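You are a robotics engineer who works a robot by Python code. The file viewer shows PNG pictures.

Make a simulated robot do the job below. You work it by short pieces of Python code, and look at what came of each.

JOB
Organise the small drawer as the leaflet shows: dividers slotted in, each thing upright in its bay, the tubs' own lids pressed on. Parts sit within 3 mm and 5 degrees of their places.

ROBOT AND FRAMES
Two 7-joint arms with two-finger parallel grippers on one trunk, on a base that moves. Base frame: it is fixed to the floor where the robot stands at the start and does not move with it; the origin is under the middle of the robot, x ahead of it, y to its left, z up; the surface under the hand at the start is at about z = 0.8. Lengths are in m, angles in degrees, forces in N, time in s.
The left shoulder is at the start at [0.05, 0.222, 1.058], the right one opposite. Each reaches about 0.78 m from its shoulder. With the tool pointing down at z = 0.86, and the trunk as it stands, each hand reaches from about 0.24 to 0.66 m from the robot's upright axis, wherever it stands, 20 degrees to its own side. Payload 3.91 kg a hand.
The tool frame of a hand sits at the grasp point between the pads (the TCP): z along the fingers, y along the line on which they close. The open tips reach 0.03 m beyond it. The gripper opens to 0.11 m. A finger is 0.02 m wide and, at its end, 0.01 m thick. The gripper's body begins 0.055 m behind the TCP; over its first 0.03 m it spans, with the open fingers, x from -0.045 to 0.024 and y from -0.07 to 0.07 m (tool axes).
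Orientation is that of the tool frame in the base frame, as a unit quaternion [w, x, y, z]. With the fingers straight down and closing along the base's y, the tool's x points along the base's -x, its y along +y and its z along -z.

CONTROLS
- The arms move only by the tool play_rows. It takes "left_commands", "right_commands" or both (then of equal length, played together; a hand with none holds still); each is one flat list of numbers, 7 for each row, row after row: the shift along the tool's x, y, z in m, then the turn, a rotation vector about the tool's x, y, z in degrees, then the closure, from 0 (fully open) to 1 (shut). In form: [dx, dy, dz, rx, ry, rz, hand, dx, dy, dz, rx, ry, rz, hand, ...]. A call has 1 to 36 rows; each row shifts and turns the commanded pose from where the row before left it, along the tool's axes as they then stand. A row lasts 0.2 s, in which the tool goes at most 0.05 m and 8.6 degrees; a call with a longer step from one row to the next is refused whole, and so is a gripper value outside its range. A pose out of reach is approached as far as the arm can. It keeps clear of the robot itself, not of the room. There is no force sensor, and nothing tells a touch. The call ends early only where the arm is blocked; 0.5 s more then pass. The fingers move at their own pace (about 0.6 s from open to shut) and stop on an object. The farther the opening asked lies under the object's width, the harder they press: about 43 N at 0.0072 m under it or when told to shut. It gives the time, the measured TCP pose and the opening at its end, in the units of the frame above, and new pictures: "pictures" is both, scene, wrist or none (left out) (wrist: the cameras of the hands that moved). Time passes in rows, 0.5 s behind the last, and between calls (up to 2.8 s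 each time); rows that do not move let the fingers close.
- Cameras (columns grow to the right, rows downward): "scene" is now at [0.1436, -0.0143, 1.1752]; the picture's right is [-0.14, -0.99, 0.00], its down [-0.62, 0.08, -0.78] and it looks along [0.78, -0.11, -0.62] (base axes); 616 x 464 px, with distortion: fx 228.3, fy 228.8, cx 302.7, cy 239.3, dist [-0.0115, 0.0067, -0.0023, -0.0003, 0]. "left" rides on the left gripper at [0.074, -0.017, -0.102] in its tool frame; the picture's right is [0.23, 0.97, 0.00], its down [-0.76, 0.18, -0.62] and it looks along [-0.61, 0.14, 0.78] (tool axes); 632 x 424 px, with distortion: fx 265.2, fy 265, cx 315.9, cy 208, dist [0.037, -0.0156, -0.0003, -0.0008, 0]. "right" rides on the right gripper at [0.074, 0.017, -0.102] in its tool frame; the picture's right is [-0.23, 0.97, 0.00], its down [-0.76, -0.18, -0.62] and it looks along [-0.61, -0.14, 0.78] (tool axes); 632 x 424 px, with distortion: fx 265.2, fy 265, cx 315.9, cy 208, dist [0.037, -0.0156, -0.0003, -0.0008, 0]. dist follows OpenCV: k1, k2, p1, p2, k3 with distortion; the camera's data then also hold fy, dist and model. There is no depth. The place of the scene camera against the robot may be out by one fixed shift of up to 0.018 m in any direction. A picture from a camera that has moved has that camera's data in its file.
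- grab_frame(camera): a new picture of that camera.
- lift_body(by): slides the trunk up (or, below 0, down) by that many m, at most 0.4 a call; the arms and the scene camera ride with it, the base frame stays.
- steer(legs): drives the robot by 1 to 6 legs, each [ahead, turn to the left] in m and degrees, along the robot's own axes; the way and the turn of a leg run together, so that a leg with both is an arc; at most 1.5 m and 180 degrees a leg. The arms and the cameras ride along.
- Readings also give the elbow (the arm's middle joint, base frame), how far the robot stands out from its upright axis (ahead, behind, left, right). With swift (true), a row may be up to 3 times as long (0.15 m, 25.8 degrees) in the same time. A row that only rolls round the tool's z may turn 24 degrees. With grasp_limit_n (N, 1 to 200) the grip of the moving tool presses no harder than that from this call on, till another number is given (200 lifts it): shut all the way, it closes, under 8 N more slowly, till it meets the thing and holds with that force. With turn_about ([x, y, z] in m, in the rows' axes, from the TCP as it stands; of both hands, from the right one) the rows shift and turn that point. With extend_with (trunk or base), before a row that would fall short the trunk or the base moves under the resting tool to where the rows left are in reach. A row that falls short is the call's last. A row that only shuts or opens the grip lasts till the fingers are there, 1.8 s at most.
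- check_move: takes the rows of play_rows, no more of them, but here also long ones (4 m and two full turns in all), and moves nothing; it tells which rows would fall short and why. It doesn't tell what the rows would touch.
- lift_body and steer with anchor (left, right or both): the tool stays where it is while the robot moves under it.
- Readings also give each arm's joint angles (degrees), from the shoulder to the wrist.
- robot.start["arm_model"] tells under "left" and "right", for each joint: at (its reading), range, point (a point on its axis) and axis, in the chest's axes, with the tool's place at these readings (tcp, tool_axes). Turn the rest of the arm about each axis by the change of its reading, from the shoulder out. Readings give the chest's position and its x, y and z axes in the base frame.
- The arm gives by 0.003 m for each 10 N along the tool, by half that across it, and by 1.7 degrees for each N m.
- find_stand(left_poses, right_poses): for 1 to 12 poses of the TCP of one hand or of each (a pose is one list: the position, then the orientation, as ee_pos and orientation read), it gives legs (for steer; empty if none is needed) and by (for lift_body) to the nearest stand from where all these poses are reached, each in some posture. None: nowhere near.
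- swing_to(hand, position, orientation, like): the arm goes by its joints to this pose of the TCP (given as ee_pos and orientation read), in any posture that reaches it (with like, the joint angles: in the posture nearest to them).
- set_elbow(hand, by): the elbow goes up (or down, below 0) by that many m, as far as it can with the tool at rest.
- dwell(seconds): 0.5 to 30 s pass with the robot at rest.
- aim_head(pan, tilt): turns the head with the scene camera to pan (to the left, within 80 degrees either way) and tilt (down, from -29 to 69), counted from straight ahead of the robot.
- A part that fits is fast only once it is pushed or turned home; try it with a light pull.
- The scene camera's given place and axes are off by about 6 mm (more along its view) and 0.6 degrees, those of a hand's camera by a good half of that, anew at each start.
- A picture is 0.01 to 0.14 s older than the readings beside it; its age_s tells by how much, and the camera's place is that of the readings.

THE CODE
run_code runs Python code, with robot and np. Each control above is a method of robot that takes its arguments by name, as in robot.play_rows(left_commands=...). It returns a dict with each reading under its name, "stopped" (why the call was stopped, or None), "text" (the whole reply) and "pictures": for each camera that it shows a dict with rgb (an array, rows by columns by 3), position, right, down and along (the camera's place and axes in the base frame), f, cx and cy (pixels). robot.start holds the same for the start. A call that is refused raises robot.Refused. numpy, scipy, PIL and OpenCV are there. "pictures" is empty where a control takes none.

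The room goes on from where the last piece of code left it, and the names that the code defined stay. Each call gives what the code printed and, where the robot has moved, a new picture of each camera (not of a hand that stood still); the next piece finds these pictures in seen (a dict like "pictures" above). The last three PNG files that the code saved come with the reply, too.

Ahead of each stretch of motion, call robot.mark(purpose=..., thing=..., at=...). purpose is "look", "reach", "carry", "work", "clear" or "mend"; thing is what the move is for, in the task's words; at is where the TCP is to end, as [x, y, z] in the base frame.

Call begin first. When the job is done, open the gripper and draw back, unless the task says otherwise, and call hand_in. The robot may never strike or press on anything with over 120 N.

Request:
begin()

```text
The code runs in /workdir/runs/start0.
t: 0.0
left_ee_pos: [0.3034, 0.156, 1.0737]
left_orientation: [0.0, -0.001, 1.0, 0.001]
left_width: 0.11
left_joint angles: [106.2, 42.4, -63.5, 118.6, -59.0, 115.2, -93.8]
left_elbow: [0.2679, 0.4121, 1.1305]
right_ee_pos: [0.4662, -0.1871, 1.1169]
right_orientation: [0.0, 0.0, 1.0, 0.0]
right_width: 0.1101
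right_joint angles: [117.2, 32.8, -83.8, 75.8, -71.4, 115.2, -131.5]
right_elbow: [0.2805, -0.364, 1.1795]
trunk travel left (down, up): [-0.3, 0.182]
robot x, y, heading: [0.0007, -0.0018, 0.1]
stands out: [0.514, 0.293, 0.479, 0.433]
chest position: [0.0, 0.0006, 1.0582]
chest axes: [[1.0, 0.0, 0.0], [0.0, 1.0, 0.0], [0.0, 0.0, 1.0]]
head pan, tilt: [-7.8, 38.5]
at 0 s; pictures: scene, right, left
```

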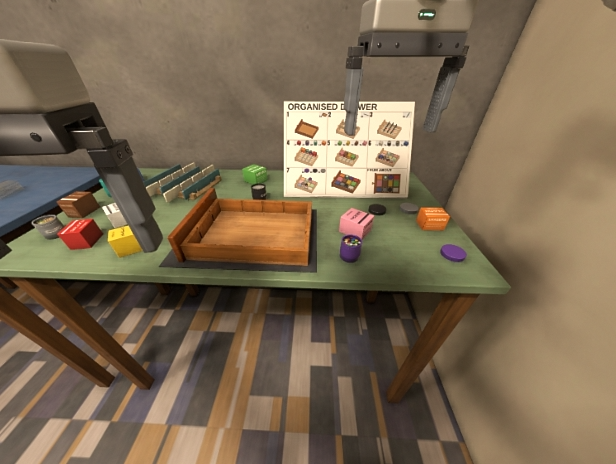

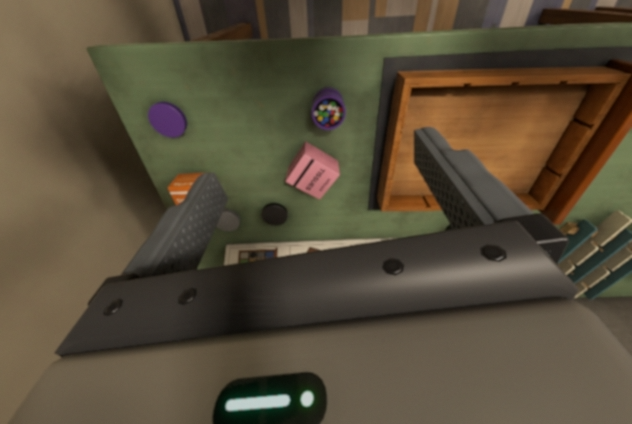

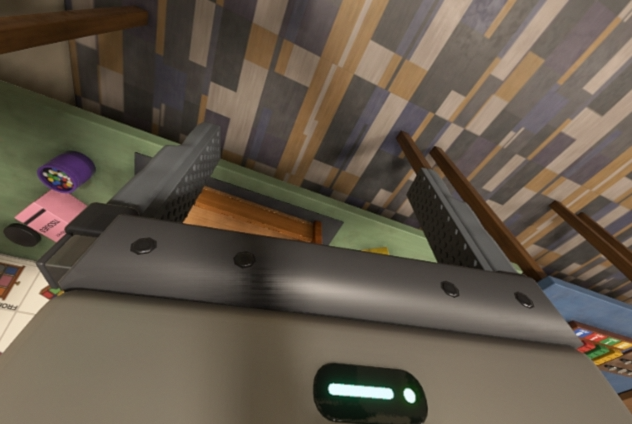

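```python
import numpy as np, cv2, json
from PIL import Image
print(robot.start.keys())
for k,v in robot.start.items():
    if k not in('pictures','text'): print(k, v)
P=robot.start['pictures']
for c in P:
    print(c,{k:v for k,v in P[c].items() if k!='rgb'})
def crop(rgb,x0,y0,x1,y1,s,name):
    im=Image.fromarray(rgb).crop((x0,y0,x1,y1)).resize((int((x1-x0)*s),int((y1-y0)*s)),Image.LANCZOS); im.save(name)
crop(P['scene']['rgb'],275,95,425,205,8,'a.png')
crop(P['scene']['rgb'],0,140,310,290,5,'b.png')
crop(P['scene']['rgb'],230,160,520,300,5,'c.png')
```

```text
dict_keys(['stopped', 'text', 't', 'left_ee_pos', 'left_orientation', 'left_width', 'left_joint angles', 'left_elbow', 'right_ee_pos', 'right_orientation', 'right_width', 'right_joint angles', 'right_elbow', 'trunk travel left (down, up)', 'robot x, y, heading', 'stands out', 'chest position', 'chest axes', 'head pan, tilt', 'pictures', 'arm_model'])
stopped None
t 0.0
left_ee_pos [0.3034, 0.156, 1.0737]
left_orientation [0.0, -0.001, 1.0, 0.001]
left_width 0.11
left_joint angles [106.2, 42.4, -63.5, 118.6, -59.0, 115.2, -93.8]
left_elbow [0.2679, 0.4121, 1.1305]
right_ee_pos [0.4662, -0.1871, 1.1169]
right_orientation [0.0, 0.0, 1.0, 0.0]
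right_width 0.1101
right_joint angles [117.2, 32.8, -83.8, 75.8, -71.4, 115.2, -131.5]
right_elbow [0.2805, -0.364, 1.1795]
trunk travel left (down, up) [-0.3, 0.182]
robot x, y, heading [0.0007, -0.0018, 0.1]
stands out [0.514, 0.293, 0.479, 0.433]
chest position [0.0, 0.0006, 1.0582]
chest axes [[1.0, 0.0, 0.0], [0.0, 1.0, 0.0], [0.0, 0.0, 1.0]]
head pan, tilt [-7.8, 38.5]
arm_model {'left': {'at': [106.17, 42.44, -63.46, 118.62, -58.98, 115.16, -93.77], 'range': [[-66.0, 170.0], [-23.0, 147.0], [-147.0, 147.0], [2.0, 144.0], [-164.0, 164.0], [-115.0, 115.0], [-172.0, 172.0]], 'point': [[0.05, 0.1578, 0.0], [0.05, 0.2222, 0.0], [0.1133, 0.2825, 0.0183], [0.2701, 0.4098, 0.0731], [0.2924, 0.3322, 0.1217], [0.3042, 0.1554, 0.2051], [0.3042, 0.1553, 0.1501]], 'axis': [[0.0, -1.0, 0.0], [-0.2785, 0.0, 0.9604], [-0.7088, -0.6748, -0.2055], [0.5387, -0.3297, -0.7753], [-0.0603, 0.9028, -0.4258], [0.9978, 0.0667, 0.0002], [-0.0003, 0.0007, 1.0]], 'slides': [False, False, False, False, False, False, False], 'tcp': [0.3043, 0.1552, 0.0151], 'tool_axes': [[-1.0, -0.001, -0.0003], [-0.001, 1.0, -0.0007], [0.0003, -0.0007, -1.0]]}, 'right': {'at': [117.18, 32.85, -83.8, 75.82, -71.43, 115.16, -131.54], 'range': [[-66.0, 170.0], [-23.0, 147.0], [-147.0, 147.0], [2.0, 144.0], [-164.0, 164.0], [-115.0, 115.0], [-172.0, 172.0]], 'point': [[0.05, -0.1578, 0.0], [0.05, -0.2222, 0.0], [0.1167, -0.2707, 0.0343], [0.281, -0.3669, 0.1211], [0.3487, -0.3192, 0.1661], [0.4663, -0.1866, 0.2495], [0.4663, -0.1866, 0.1945]], 'axis': [[0.0, -1.0, 0.0], [0.4568, 0.0, -0.8896], [0.7474, -0.5424, 0.3838], [-0.5062, -0.0907, 0.8576], [0.6004, 0.6769, 0.4259], [-0.7481, 0.6636, 0.0], [0.0006, 0.0006, -1.0]], 'slides': [False, False, False, False, False, False, False], 'tcp': [0.4664, -0.1865, 0.0595],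 'tool_axes': [[-1.0, 0.0006, -0.0006], [0.0006, 1.0, 0.0006], [0.0006, 0.0006, -1.0]]}}
scene {'position': array([ 0.1436, -0.0143,  1.1752]), 'right': array([-0.1363, -0.9907,  0.    ]), 'down': array([-0.6171,  0.0849, -0.7823]), 'along': array([ 0.775 , -0.1066, -0.623 ]), 'f': 228.3, 'cx': 302.7, 'cy': 239.3, 'fy': 228.8, 'dist': array([-0.0115,  0.0067, -0.0023, -0.0003,  0.    ]), 'model': 'radial', 'age_s': 0.039}
right {'position': array([ 0.3907, -0.1696,  1.2184]), 'right': array([ 0.2264,  0.974 , -0.    ]), 'down': array([ 0.7614, -0.1771,  0.6235]), 'along': array([ 0.6073, -0.1412, -0.7818]), 'f': 265.2, 'cx': 315.9, 'cy': 208.0, 'fy': 265.0, 'dist': array([ 0.037 , -0.0156, -0.0003, -0.0008,  0.    ]), 'model': 'radial', 'age_s': 0.028}
left {'position': array([0.2303, 0.1385, 1.1749]), 'right': array([-0.2289,  0.9734, -0.0021]), 'down': array([0.76  , 0.1801, 0.6244]), 'along': array([ 0.6082,  0.1413, -0.7811]), 'f': 265.2, 'cx': 315.9, 'cy': 208.0, 'fy': 265.0, 'dist': array([ 0.037 , -0.0156, -0.0003, -0.0008,  0.    ]), 'model': 'radial', 'age_s': 0.038}
at 0 s; pictures: a.png, b.png, c.png
```

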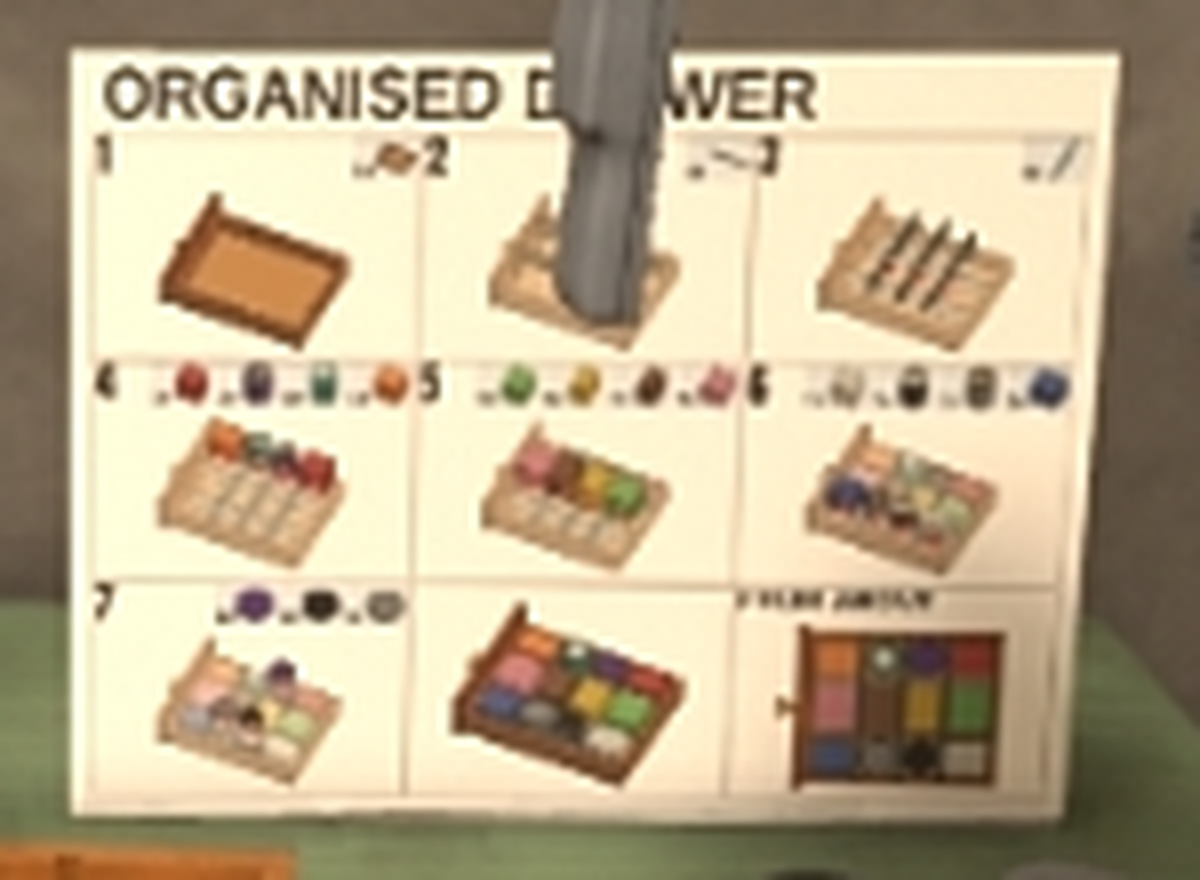

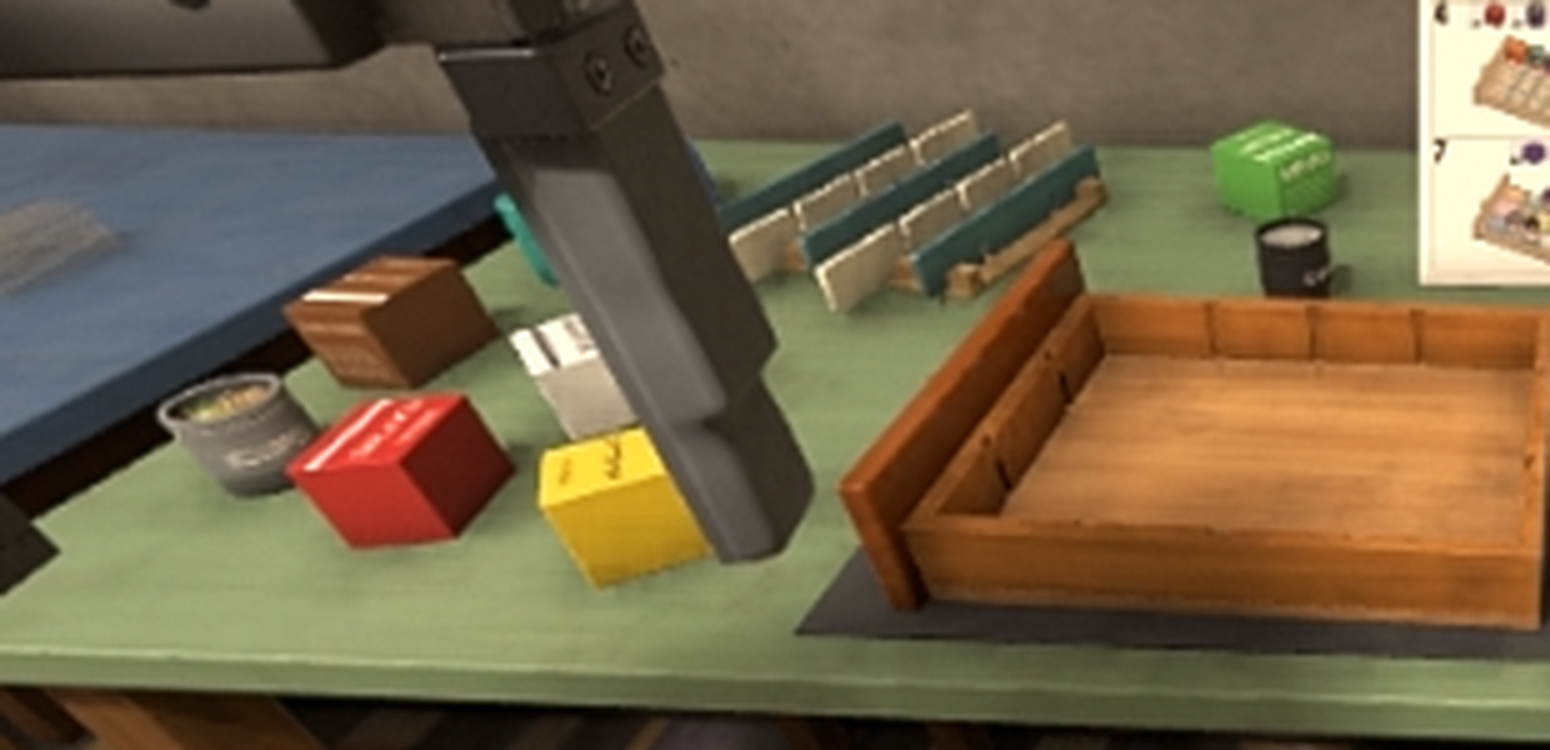

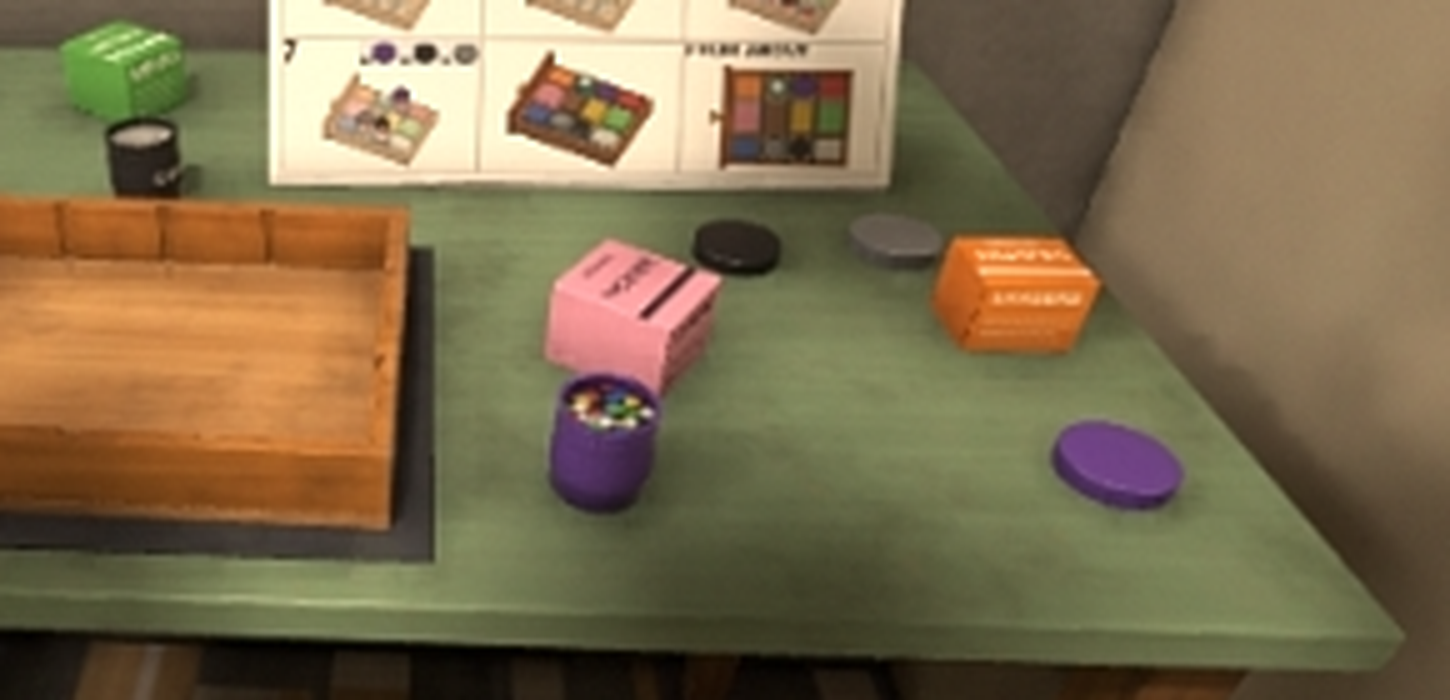

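```python
from scipy.spatial.transform import Rotation as Rot
from PIL import ImageDraw
def Kd(c):
    K=np.array([[c['f'],0,c['cx']],[0,c.get('fy',c['f']),c['cy']],[0,0,1.]]); return K,np.array(c['dist'],float)
def Rc(c):
    R=np.array([c['right'],c['down'],c['along']],float).T
    U,_,Vt=np.linalg.svd(R); return U@Vt
def ray(c,uv):
    K,d=Kd(c); uv=np.array(uv,float).reshape(-1,1,2)
    n=cv2.undistortPointsIter(uv,K,d,None,None,(3,50,1e-9)).reshape(-1,2)
    v=np.c_[n,np.ones(len(n))]@Rc(c).T
    return v/np.linalg.norm(v,axis=1)[:,None]
def bp(c,uv,z):
    v=ray(c,uv); p=np.array(c['position'])
    out=p+v*((z-p[2])/v[:,2])[:,None]
    return out[0] if np.ndim(uv)==1 else out
def proj(c,X):
    K,d=Kd(c); X=np.array(X,float); one=X.ndim==1
    Y=(X.reshape(-1,3)-c['position'])@Rc(c)
    z=np.maximum(Y[:,2],1e-4); x=Y[:,0]/z;y=Y[:,1]/z; r2=np.minimum(x*x+y*y,4.0)
    k=1+d[0]*r2+d[1]*r2*r2
    xd=x*k+2*d[2]*x*y+d[3]*(r2+2*x*x); yd=y*k+d[2]*(r2+2*y*y)+2*d[3]*x*y
    o=np.c_[K[0,0]*xd+K[0,2],K[1,1]*yd+K[1,2]]
    return o[0] if one else o
def tri(obs):
    A=np.zeros((3,3));b=np.zeros(3)
    for c,uv in obs:
        v=ray(c,uv)[0];M=np.eye(3)-np.outer(v,v);A+=M;b+=M@c['position']
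    X=np.linalg.solve(A,b)
    return X,[np.round(proj(c,X)-uv,1) for c,uv in obs]
def ortho(c,x0,x1,y0,y1,z,ppm,name=None,grid=0.05):
    # image: up=+x, left=+y
    H=int((x1-x0)*ppm);W=int((y1-y0)*ppm)
    xs=x1-(np.arange(H)+.5)/ppm; ys=y1-(np.arange(W)+.5)/ppm
    X=np.stack([np.repeat(xs,W),np.tile(ys,H),np.full(H*W,z)],1)
    uv=proj(c,X).astype(np.float32).reshape(H,W,2)
    im=cv2.remap(c['rgb'],uv[...,0],uv[...,1],cv2.INTER_CUBIC)
    I=Image.fromarray(im)
    if grid:
        D=ImageDraw.Draw(I,'RGBA')
        for x in np.arange(np.ceil(x0/grid)*grid,x1,grid):
            r=(x1-x)*ppm;D.line([(0,r),(W,r)],fill=(255,255,255,70));D.text((2,r),'%.3f'%x,fill=(255,255,0,255))
        for y in np.arange(np.ceil(y0/grid)*grid,y1,grid):
            q=(y1-y)*ppm;D.line([(q,0),(q,H)],fill=(255,255,255,70));D.text((q+2,2),'%.3f'%y,fill=(255,255,0,255))
    if name:I.save(name)
    return I
def zoom(c,x0,y0,x1,y1,s,name=None,pts=None,lines=None,tick=10,gain=1.0):
    rgb=c['rgb']
    if gain!=1: rgb=(255*(rgb/255.)**(1/gain)).astype(np.uint8)
    I=Image.fromarray(rgb).crop((x0,y0,x1,y1)).resize((int((x1-x0)*s),int((y1-y0)*s)),Image.BICUBIC)
    D=ImageDraw.Draw(I,'RGBA')
    T=lambda p:((p[0]-x0+.5)*s,(p[1]-y0+.5)*s)
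    if tick:
        for x in range(-(-x0//tick)*tick,x1,tick):
            q=T((x,0))[0];D.line([(q,0),(q,8)],fill=(255,255,0,255));D.text((q+2,8),str(x),fill=(255,255,0,255))
        for y in range(-(-y0//tick)*tick,y1,tick):
            q=T((0,y))[1];D.line([(0,q),(8,q)],fill=(255,255,0,255));D.text((10,q-4),str(y),fill=(255,255,0,255))
    if pts is not None:
        for p in proj(c,np.array(pts).reshape(-1,3)):
            a,b=T(p);D.ellipse([a-2,b-2,a+2,b+2],fill=(0,255,255,255))
    if lines is not None:
        for L in lines:
            L=np.array(L,float)
            LL=np.concatenate([np.linspace(L[i],L[i+1],6) for i in range(len(L)-1)])
            D.line([T(p) for p in proj(c,LL)],fill=(0,255,255,200),width=1)
    if name:I.save(name)
    return I
S0=P['scene'];R0=P['right'];L0=P['left']
ortho(S0,0.3,1.0,-0.6,0.8,0.8,1100,'a.png')
ortho(R0,0.3,1.0,-0.6,0.8,0.8,1100,'b.png')
```

```text
at 0 s; pictures: a.png, b.png
```

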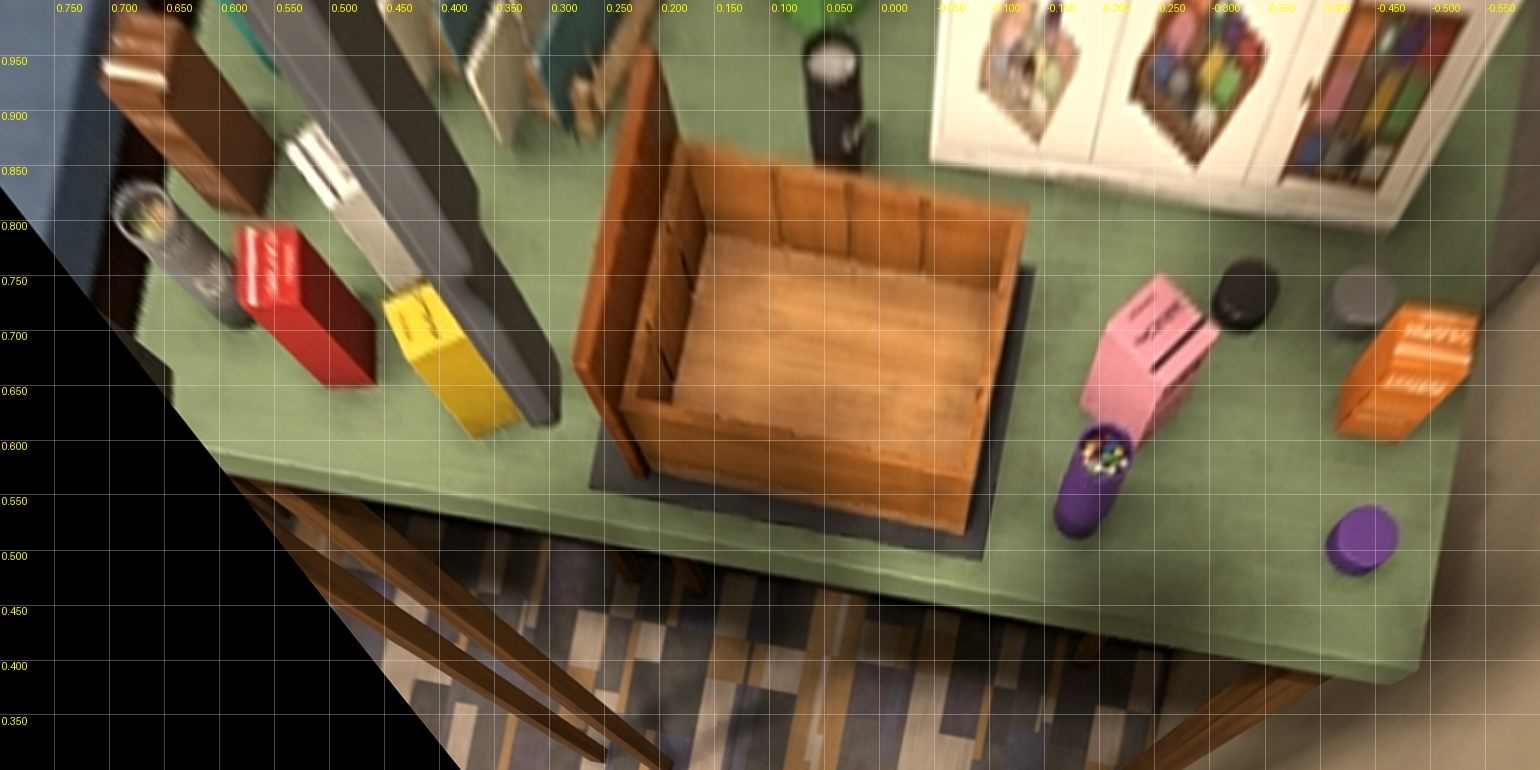

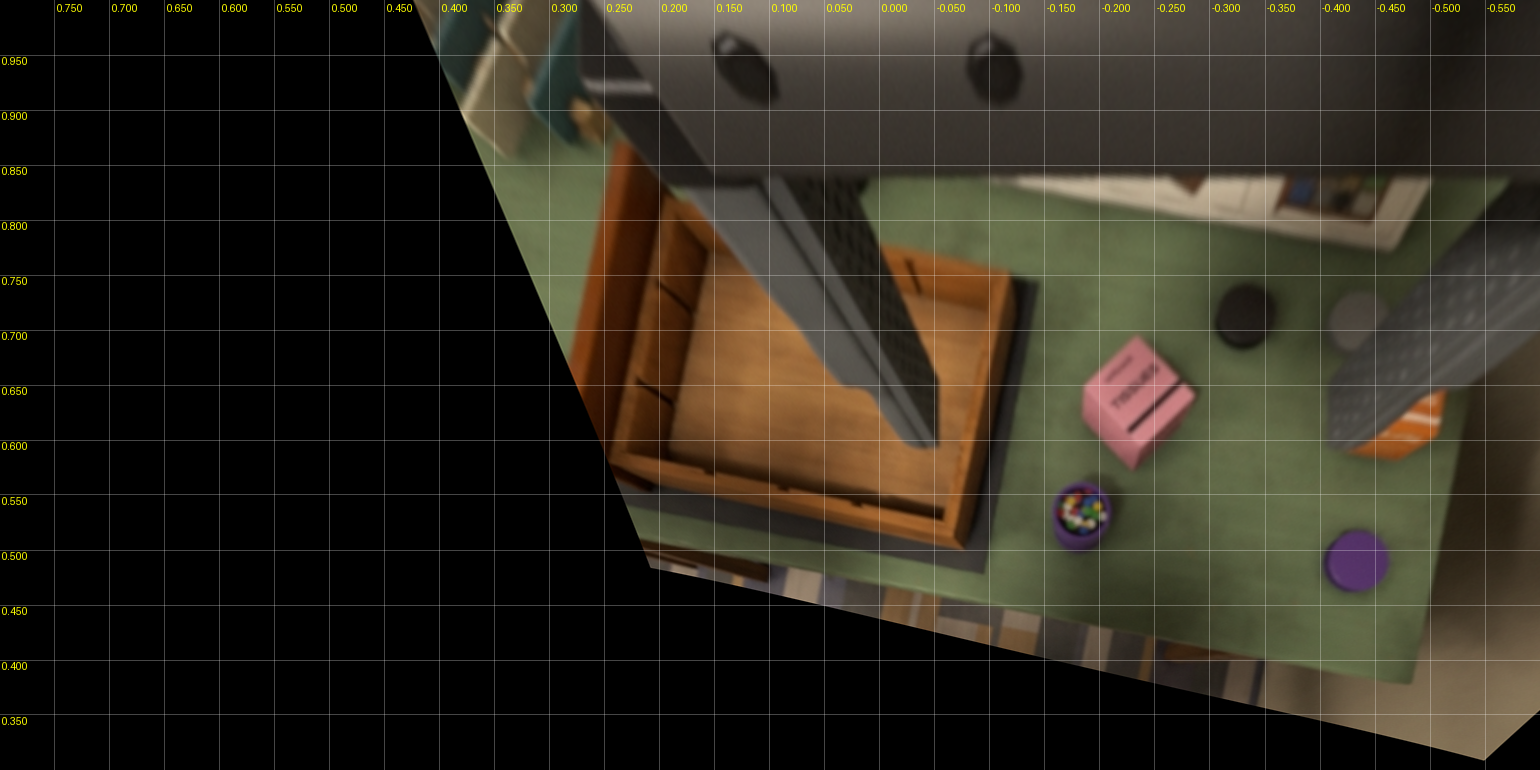

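```python
robot.mark(purpose="look",thing="dividers, things and the room before the table",at=[0.3034,0.156,1.0737])
r=robot.aim_head(pan=25,tilt=62)
S1=r['pictures']['scene']
print(r['text'])
print({k:v for k,v in S1.items() if k!='rgb'})
zoom(S1,0,0,616,464,2.4,'a.png',tick=50)
```

```text
t: 1.4
left_ee_pos: [0.3034, 0.156, 1.0737]
left_orientation: [0.0, -0.001, 1.0, 0.001]
left_width: 0.11
left_joint angles: [106.2, 42.4, -63.5, 118.6, -59.0, 115.2, -93.8]
left_elbow: [0.2679, 0.4121, 1.1305]
right_ee_pos: [0.4662, -0.1871, 1.1169]
right_orientation: [0.0, 0.0, 1.0, 0.0]
right_width: 0.1101
right_joint angles: [117.2, 32.8, -83.8, 75.8, -71.4, 115.2, -131.5]
right_elbow: [0.2805, -0.364, 1.1795]
trunk travel left (down, up): [-0.3, 0.182]
robot x, y, heading: [0.0007, -0.0018, 0.1]
stands out: [0.514, 0.293, 0.479, 0.433]
chest position: [0.0, 0.0006, 1.0582]
chest axes: [[1.0, 0.0, 0.0], [0.0, 1.0, 0.0], [0.0, 0.0, 1.0]]
head pan, tilt: [25.0, 61.9]
{'position': array([0.1085, 0.0319, 1.1378]), 'right': array([ 0.4225, -0.9064,  0.    ]), 'down': array([-0.7999, -0.3729, -0.4703]), 'along': array([ 0.4263,  0.1987, -0.8825]), 'f': 228.3, 'cx': 302.7, 'cy': 239.3, 'fy': 228.8, 'dist': array([-0.0115,  0.0067, -0.0023, -0.0003,  0.    ]), 'model': 'radial', 'age_s': 0.046}
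at 1 s; pictures: scene, a.png
```

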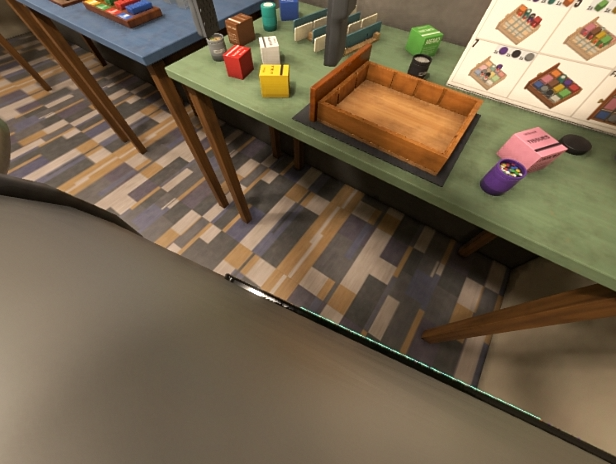

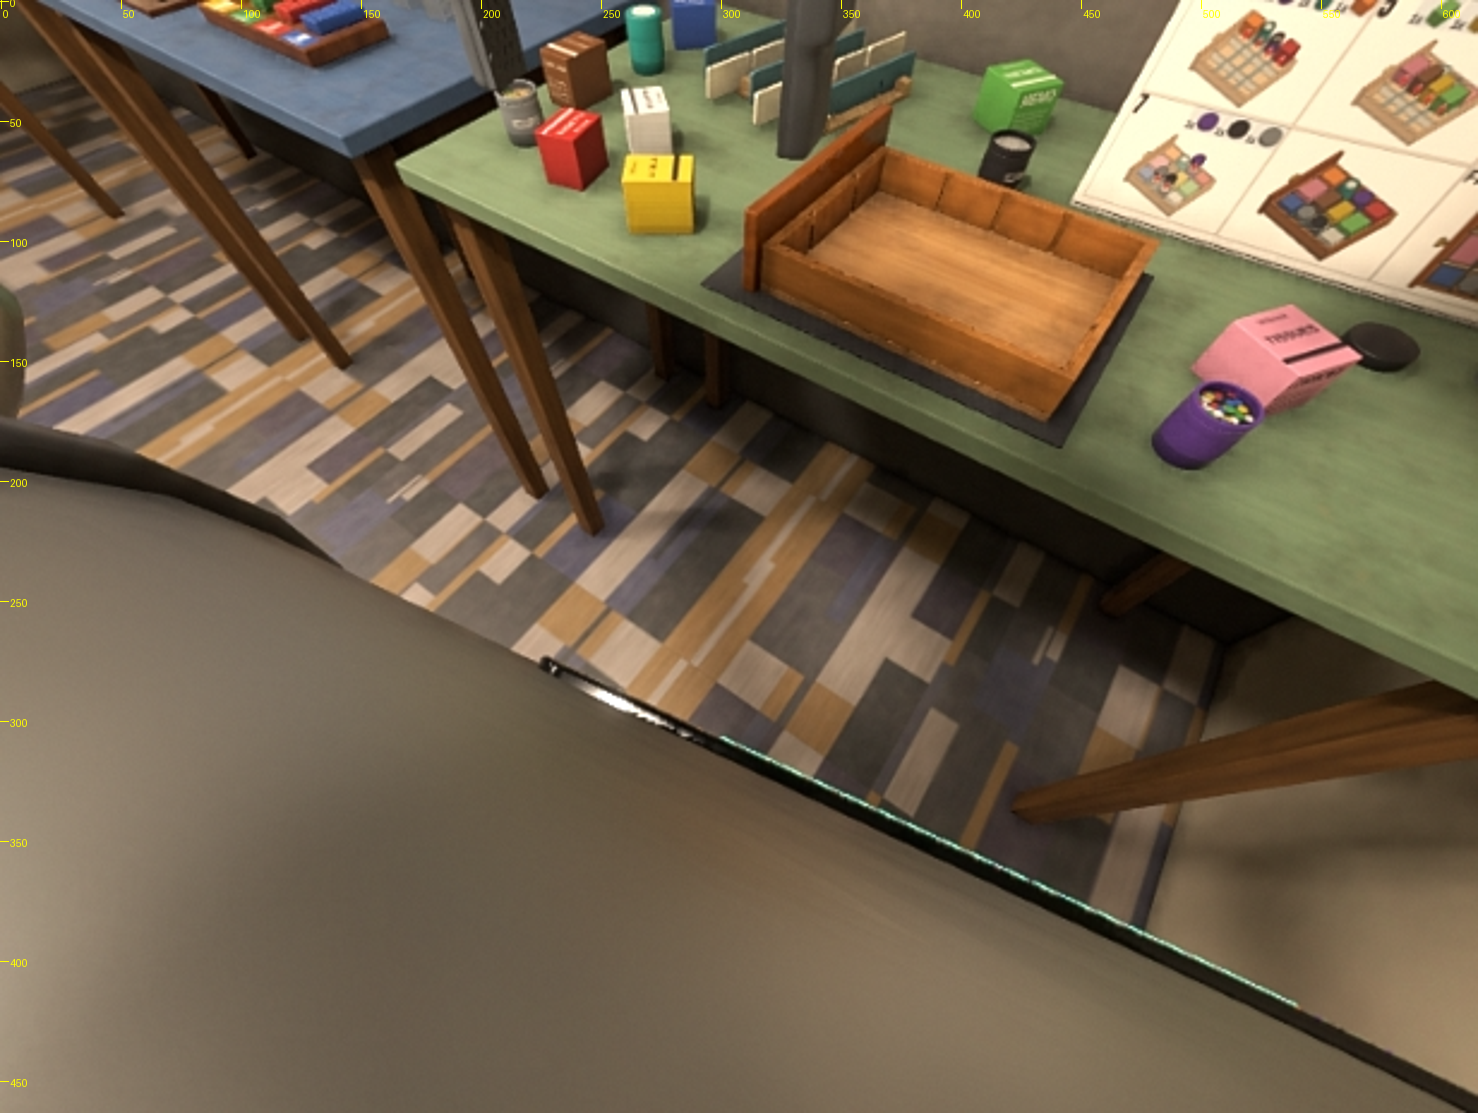

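```python
zoom(S1,190,0,460,110,5.5,'a.png')
ortho(S1,0.4,1.3,-0.3,1.0,0.8,1100,'b.png')
for n,uv in dict(legL=(247,221),legL2=(224,206),legR=(424,337),legBL=(298,168),legBR=(460,253),corner=(511,268)).items(): print(n,bp(S1,uv,0).round(3))
print('legR S0',bp(S0,(393,402),0),bp(S0,(148,387),0))
# chest edge
print(ray(S1,[(300,307),(540,418),(227,276)]))
```

```text
legL [0.63  0.637 0.   ]
legL2 [0.663 0.822 0.   ]
legR [ 0.431 -0.436  0.   ]
legBL [1.139 0.547 0.   ]
legBR [ 0.945 -0.532  0.   ]
corner [ 0.967 -0.79   0.   ]
legR S0 [ 0.41842673 -0.4515318   0.        ] [0.62609199 0.63367204 0.        ]
[[ 0.17627726  0.09466588 -0.97977788]
 [ 0.14388058 -0.63262858 -0.76097271]
 [ 0.14738893  0.41252835 -0.89894208]]
at 1 s; pictures: a.png, b.png
```

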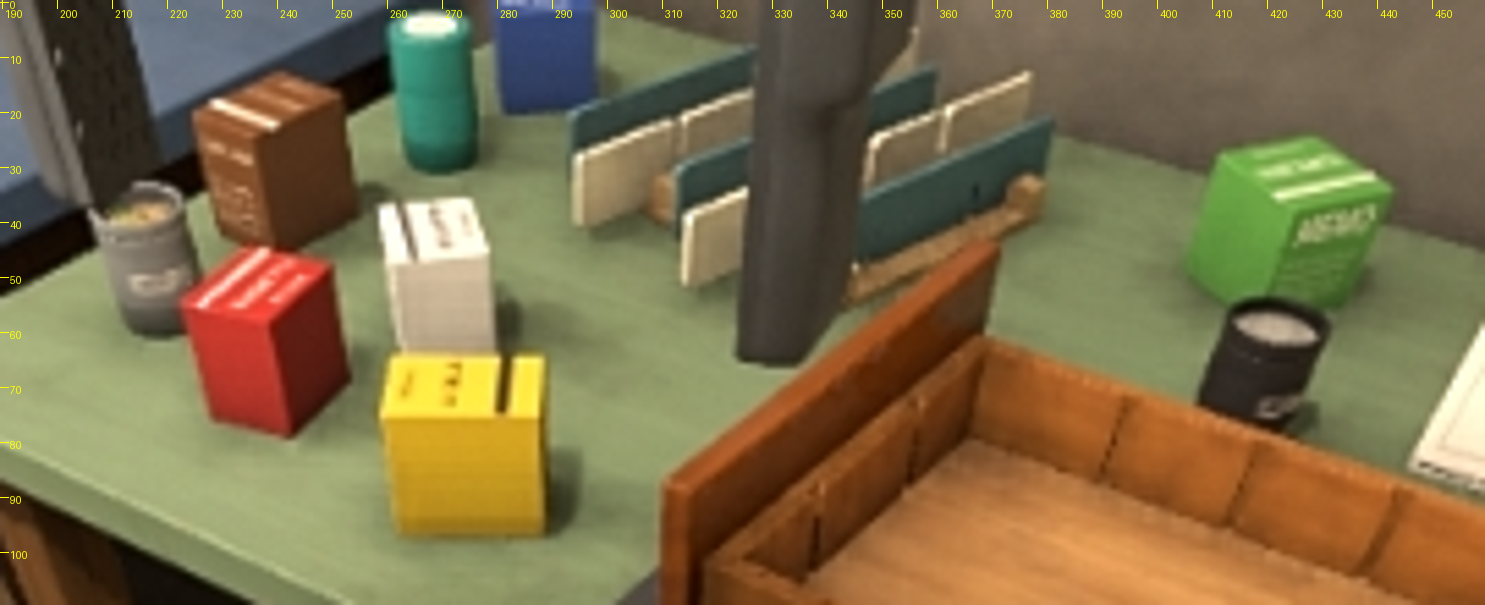

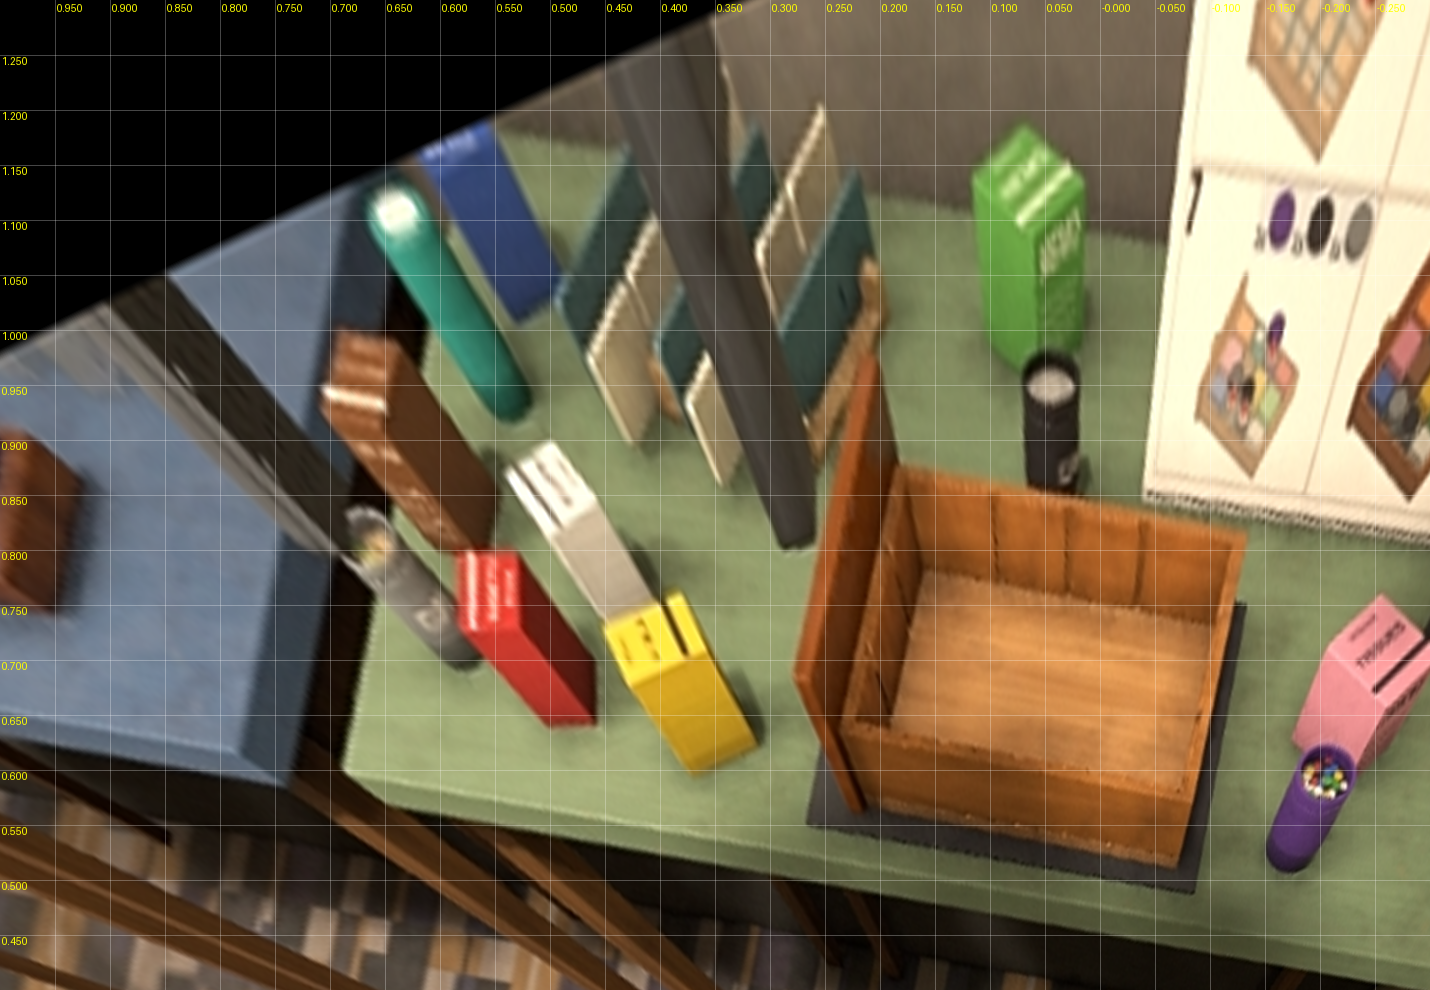

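```python
TH=np.radians(-10.5)
def uv2xy(u,v): return np.array([np.cos(TH)*u-np.sin(TH)*v,np.sin(TH)*u+np.cos(TH)*v])
def xy2uv(p): return np.array([np.cos(TH)*p[0]+np.sin(TH)*p[1],-np.sin(TH)*p[0]+np.cos(TH)*p[1]])
RD=np.diag([-1.,1,-1])
def Rz(a): return Rot.from_euler('z',a,degrees=True).as_matrix()
def Ry(a): return Rot.from_euler('y',a,degrees=True).as_matrix()
def Rx(a): return Rot.from_euler('x',a,degrees=True).as_matrix()
def Rtool(yaw,tilt=0): # yaw: heading of the tool's -x (camera's look); tilt>0: fingers point toward that heading
    return Rz(yaw)@Ry(-tilt)@RD
def quat(R):
    q=Rot.from_matrix(R).as_quat(); return [float(q[3]),float(q[0]),float(q[1]),float(q[2])]
def q2R(q): return Rot.from_quat([q[1],q[2],q[3],q[0]]).as_matrix()
def pose(p,R): return [float(x) for x in p]+quat(R)
for nm,l,rr in [('div',[pose([0.98,0.33,0.86],Rtool(-10)),pose([0.65,0.06,0.86],Rtool(-100))],None),
              ('blue',[pose([1.04,0.51,0.87],Rtool(0))],None),
              ('green',None,[pose([1.0,0.06,0.87],Rtool(0))]),
              ('far',[pose([1.12,0.2,0.87],Rtool(0))],[pose([1.05,-0.1,0.87],Rtool(0))]),
              ('both',[pose([1.04,0.51,0.87],Rtool(0))],[pose([0.715,-0.435,0.83],Rtool(0))])]:
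    kw={}
    if l: kw['left_poses']=l
    if rr: kw['right_poses']=rr
    try:
        o=robot.find_stand(**kw); print(nm,o.get('text') if isinstance(o,dict) else o)
    except Exception as e: print(nm,e)
```

```text
div legs: [[0.0, 36.9], [0.375, 0.0], [0.0, -96.9]]
by: 0.0
blue legs: [[0.0, 45.0], [0.5303, 0.0], [0.0, -75.0]]
by: 0.0
green legs: [[0.0, 26.6], [0.3354, 0.0], [0.0, 33.4]]
by: 0.0
far legs: None
by: None
both legs: None
by: None
at 1 s; pictures: scene
```

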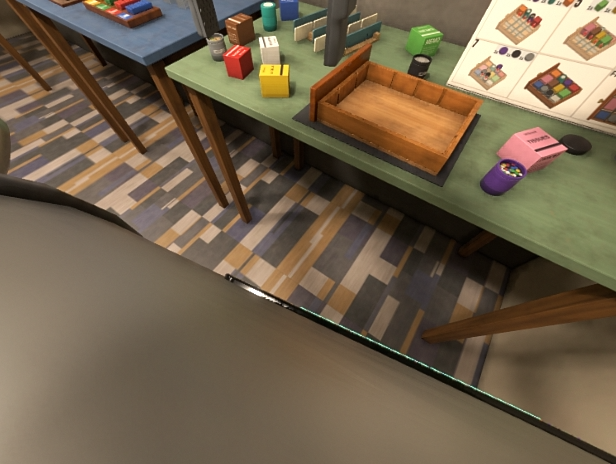

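```python
for du in [0.80,0.83,0.86,0.89,0.92,0.95]:
  for v0 in [0.2,0.3]:
    pl=list(uv2xy(du,v0+0.222))+[0.87]; pr=list(uv2xy(du,v0-0.222))+[0.87]
    o=robot.find_stand(left_poses=[pose(pl,Rtool(-10))],right_poses=[pose(pr,Rtool(-10))])
    L=o['legs']
    if L:
        x=y=h=0
        for a,t in L:
            if a==0: h+=t
            else: x+=a*np.cos(np.radians(h)); y+=a*np.sin(np.radians(h))
        print(du,v0,'stand uv',xy2uv([x,y]).round(3),'rel heading',round(h+10.5,1),o['by'])
    else: print(du,v0,L)
AM=robot.start['arm_model']
def fk(side,q,full=False):
    m=AM[side]; R=np.eye(3); t=np.zeros(3); pts=[];axs=[]
    for i in range(7):
        a=np.array(m['axis'][i]);a=a/np.linalg.norm(a);p=np.array(m['point'][i])
        pts.append(R@p+t);axs.append(R@a)
        Ri=Rot.from_rotvec(a*np.radians(q[i]-m['at'][i])).as_matrix()
        t=t+R@(p-Ri@p); R=R@Ri
    P_=R@np.array(m['tcp'])+t; RR=R@np.array(m['tool_axes']).T
    return (P_,RR,np.array(pts),np.array(axs)) if full else (P_,RR)
def ik(side,p,R,q0,it=80,center=0.0):
    rg=np.array(AM[side]['range']); q=np.array(q0,float)
    for k in range(it):
        P_,RR,pts,axs=fk(side,q,True)
        e=np.r_[p-P_,0.2*Rot.from_matrix(R@RR.T).as_rotvec()]
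        if np.linalg.norm(e)<1e-4 and k>0: break
        J=np.vstack([np.cross(axs,P_-pts).T,0.2*axs.T])
        w=np.ones(7)
        for _ in range(3):
            Jw=J*w; dq=w*(Jw.T@np.linalg.solve(Jw@Jw.T+1e-4*np.eye(6),e))
            bad=((q<=rg[:,0]+1e-6)&(dq<0))|((q>=rg[:,1]-1e-6)&(dq>0))
            if not bad.any():break
            w[bad]=0
        dq=np.degrees(dq); s=np.abs(dq).max()
        if s>12:dq*=12/s
        q=np.clip(q+dq,rg[:,0],rg[:,1])
    return q,np.linalg.norm(e)
print(fk('left',AM['left']['at']))
for s in ['left','right']:
    P_,RR,pts,axs=fk(s,[0,0,0,0,0,0,0],True);print(s,P_.round(3),RR.round(2),pts.round(3),axs.round(2))
```

```text
0.8 0.2 stand uv [0.328 0.29 ] rel heading -4.5 0.0
0.8 0.3 stand uv [0.328 0.29 ] rel heading -4.5 0.0
0.83 0.2 stand uv [0.328 0.29 ] rel heading -4.5 0.0
0.83 0.3 stand uv [0.328 0.29 ] rel heading -4.5 0.0
0.86 0.2 stand uv [0.328 0.29 ] rel heading -4.5 0.0
0.86 0.3 stand uv [0.328 0.29 ] rel heading -4.5 0.0
0.89 0.2 stand uv [0.328 0.29 ] rel heading -4.5 0.0
0.89 0.3 stand uv [0.328 0.29 ] rel heading -4.5 0.0
0.92 0.2 None
0.92 0.3 None
0.95 0.2 None
0.95 0.3 None
(array([0.3043, 0.1552, 0.0151]), array([[-1.e+00, -1.e-03,  3.e-04],
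       [-1.e-03,  1.e+00, -7.e-04],
       [-3.e-04, -7.e-04, -1.e+00]]))
left [ 0.05   0.222 -0.776] [[-1.  0. -0.]
 [ 0.  1. -0.]
 [ 0. -0. -1.]] [[ 0.05   0.158  0.   ]
 [ 0.05   0.222  0.   ]
 [ 0.05   0.222 -0.089]
 [ 0.07   0.222 -0.298]
 [ 0.05   0.222 -0.39 ]
 [ 0.05   0.222 -0.586]
 [ 0.05   0.222 -0.641]] [[ 0. -1.  0.]
 [ 1.  0.  0.]
 [ 0.  0.  1.]
 [-0. -1. -0.]
 [ 0.  0.  1.]
 [-0. -1. -0.]
 [ 0.  0.  1.]]
right [ 0.05  -0.222 -0.776] [[-1.  0. -0.]
 [ 0.  1.  0.]
 [ 0.  0. -1.]] [[ 0.05  -0.158  0.   ]
 [ 0.05  -0.222  0.   ]
 [ 0.05  -0.222 -0.089]
 [ 0.07  -0.222 -0.298]
 [ 0.05  -0.222 -0.39 ]
 [ 0.05  -0.222 -0.586]
 [ 0.05  -0.222 -0.641]] [[ 0. -1.  0.]
 [-1.  0. -0.]
 [ 0.  0. -1.]
 [ 0. -1. -0.]
 [-0.  0. -1.]
 [-0. -1. -0.]
 [-0.  0. -1.]]
at 1 s; pictures: scene
```

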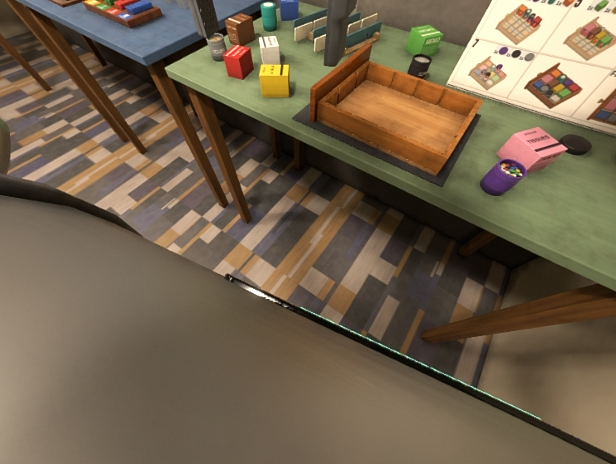

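```python
LOG=[]; FR=[]
def keep(r,tag=''):
    global last
    last=r
    LOG.append({k:v for k,v in r.items() if k not in('pictures','text')})
    for c,p in r.get('pictures',{}).items():
        p=dict(p);p['cam']=c;p['tag']=tag;p['rd']=LOG[-1];FR.append(p)
    return r
keep(robot.start,'start'); keep(r,'head1')
robot.mark(purpose="reach",thing="stand before the drawer and the dividers",at=[0.683,0.199,1.154])
r=keep(robot.lift_body(by=0.08))
r=keep(robot.steer(legs=[[0,55],[0.173,0],[0.1895*np.radians(82.5),-82.5]]),'stand')
print(r['text'])
x,y,h=r['robot x, y, heading'];print(xy2uv([x,y]),h+10.5)
```

```text
t: 10.6
left_ee_pos: [0.6699, 0.2269, 1.1523]
left_orientation: [0.0, 0.215, 0.977, 0.0]
left_width: 0.11
left_joint angles: [106.4, 42.4, -63.7, 118.6, -58.9, 115.0, -93.7]
left_elbow: [0.7471, 0.4699, 1.2105]
right_ee_pos: [0.6742, -0.1511, 1.1983]
right_orientation: [0.001, 0.217, 0.976, 0.0]
right_width: 0.1101
right_joint angles: [117.2, 32.8, -83.8, 75.8, -71.4, 115.2, -131.5]
right_elbow: [0.4306, -0.2392, 1.2603]
trunk travel left (down, up): [-0.38, 0.103]
robot x, y, heading: [0.3284, 0.2115, -24.9]
stands out: [0.514, 0.293, 0.479, 0.432]
chest position: [0.3305, 0.2136, 1.1364]
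chest axes: [[0.9069, -0.4213, 0.0002], [0.4213, 0.9069, -0.0001], [-0.0001, 0.0002, 1.0]]
head pan, tilt: [25.0, 61.9]
cut short: leg 3
[0.2843581  0.26780456] -14.399999999999999
at 11 s; pictures: scene, right, left
```

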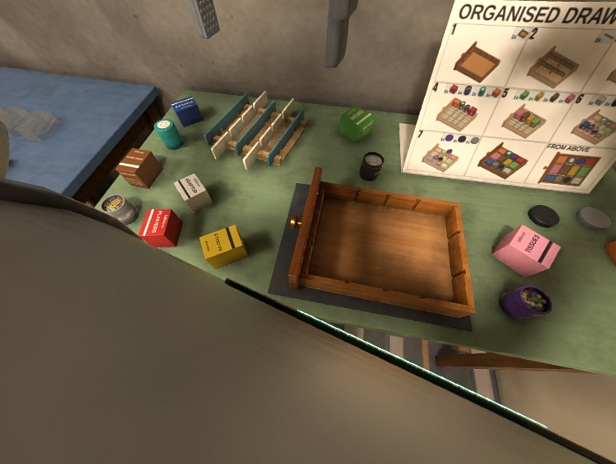

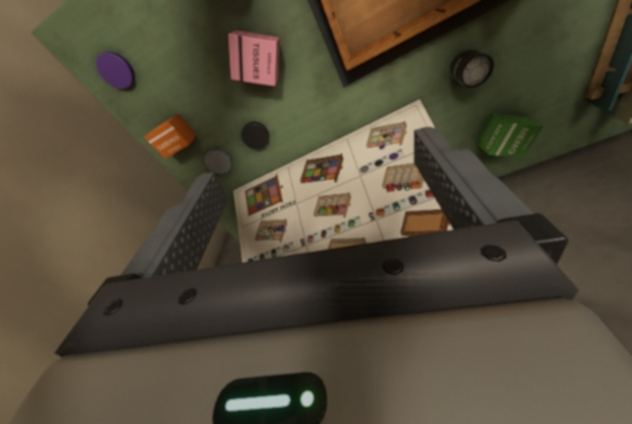

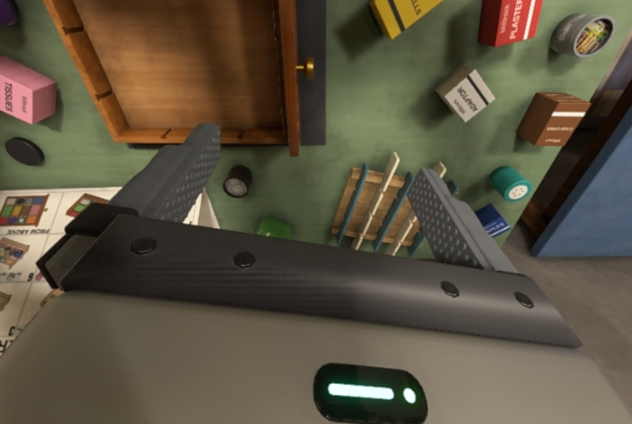

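```python
print(r['stopped'], [k for k in r.keys()])
print(r.get('cut short'))
S2=seen['scene'];L2=seen['left'];R2=seen['right']
keep(dict(r,pictures={'left':L2,'right':R2}),'stand')
for c in (S2,L2,R2): print({k:v for k,v in c.items() if k!='rgb'})
zoom(S2,400,0,616,200,6,'a.png',tick=0)
ortho(S2,0.35,1.25,-0.55,0.8,0.8,1100,'b.png')
ortho(L2,0.35,1.25,-0.55,0.8,0.8,1100,'c.png')
```

```text
None ['stopped', 'text', 't', 'left_ee_pos', 'left_orientation', 'left_width', 'left_joint angles', 'left_elbow', 'right_ee_pos', 'right_orientation', 'right_width', 'right_joint angles', 'right_elbow', 'trunk travel left (down, up)', 'robot x, y, heading', 'stands out', 'chest position', 'chest axes', 'head pan, tilt', 'cut short', 'pictures']
leg 3
{'position': array([0.4417, 0.197 , 1.2174]), 'right': array([ 1.4e-03, -1.0e+00,  2.0e-04]), 'down': array([-0.8825, -0.0014, -0.4704]), 'along': array([ 4.704e-01,  5.000e-04, -8.825e-01]), 'f': 228.3, 'cx': 302.7, 'cy': 239.3, 'fy': 228.8, 'dist': array([-0.0115,  0.0067, -0.0023, -0.0003,  0.    ]), 'model': 'radial', 'age_s': 0.04}
{'position': array([0.5962, 0.2421, 1.2541]), 'right': array([ 2.029e-01,  9.792e-01, -5.000e-04]), 'down': array([ 0.7652, -0.1583,  0.6241]), 'along': array([ 0.611 , -0.127 , -0.7813]), 'f': 265.2, 'cx': 315.9, 'cy': 208.0, 'fy': 265.0, 'dist': array([ 0.037 , -0.0156, -0.0003, -0.0008,  0.    ]), 'model': 'radial', 'age_s': 0.039}
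{'position': array([ 0.6139, -0.1053,  1.2998]), 'right': array([6.180e-01, 7.862e-01, 4.000e-04]), 'down': array([ 0.6142, -0.4832,  0.6239]), 'along': array([ 0.4908, -0.3853, -0.7814]), 'f': 265.2, 'cx': 315.9, 'cy': 208.0, 'fy': 265.0, 'dist': array([ 0.037 , -0.0156, -0.0003, -0.0008,  0.    ]), 'model': 'radial', 'age_s': 0.029}
at 11 s; pictures: a.png, b.png, c.png
```

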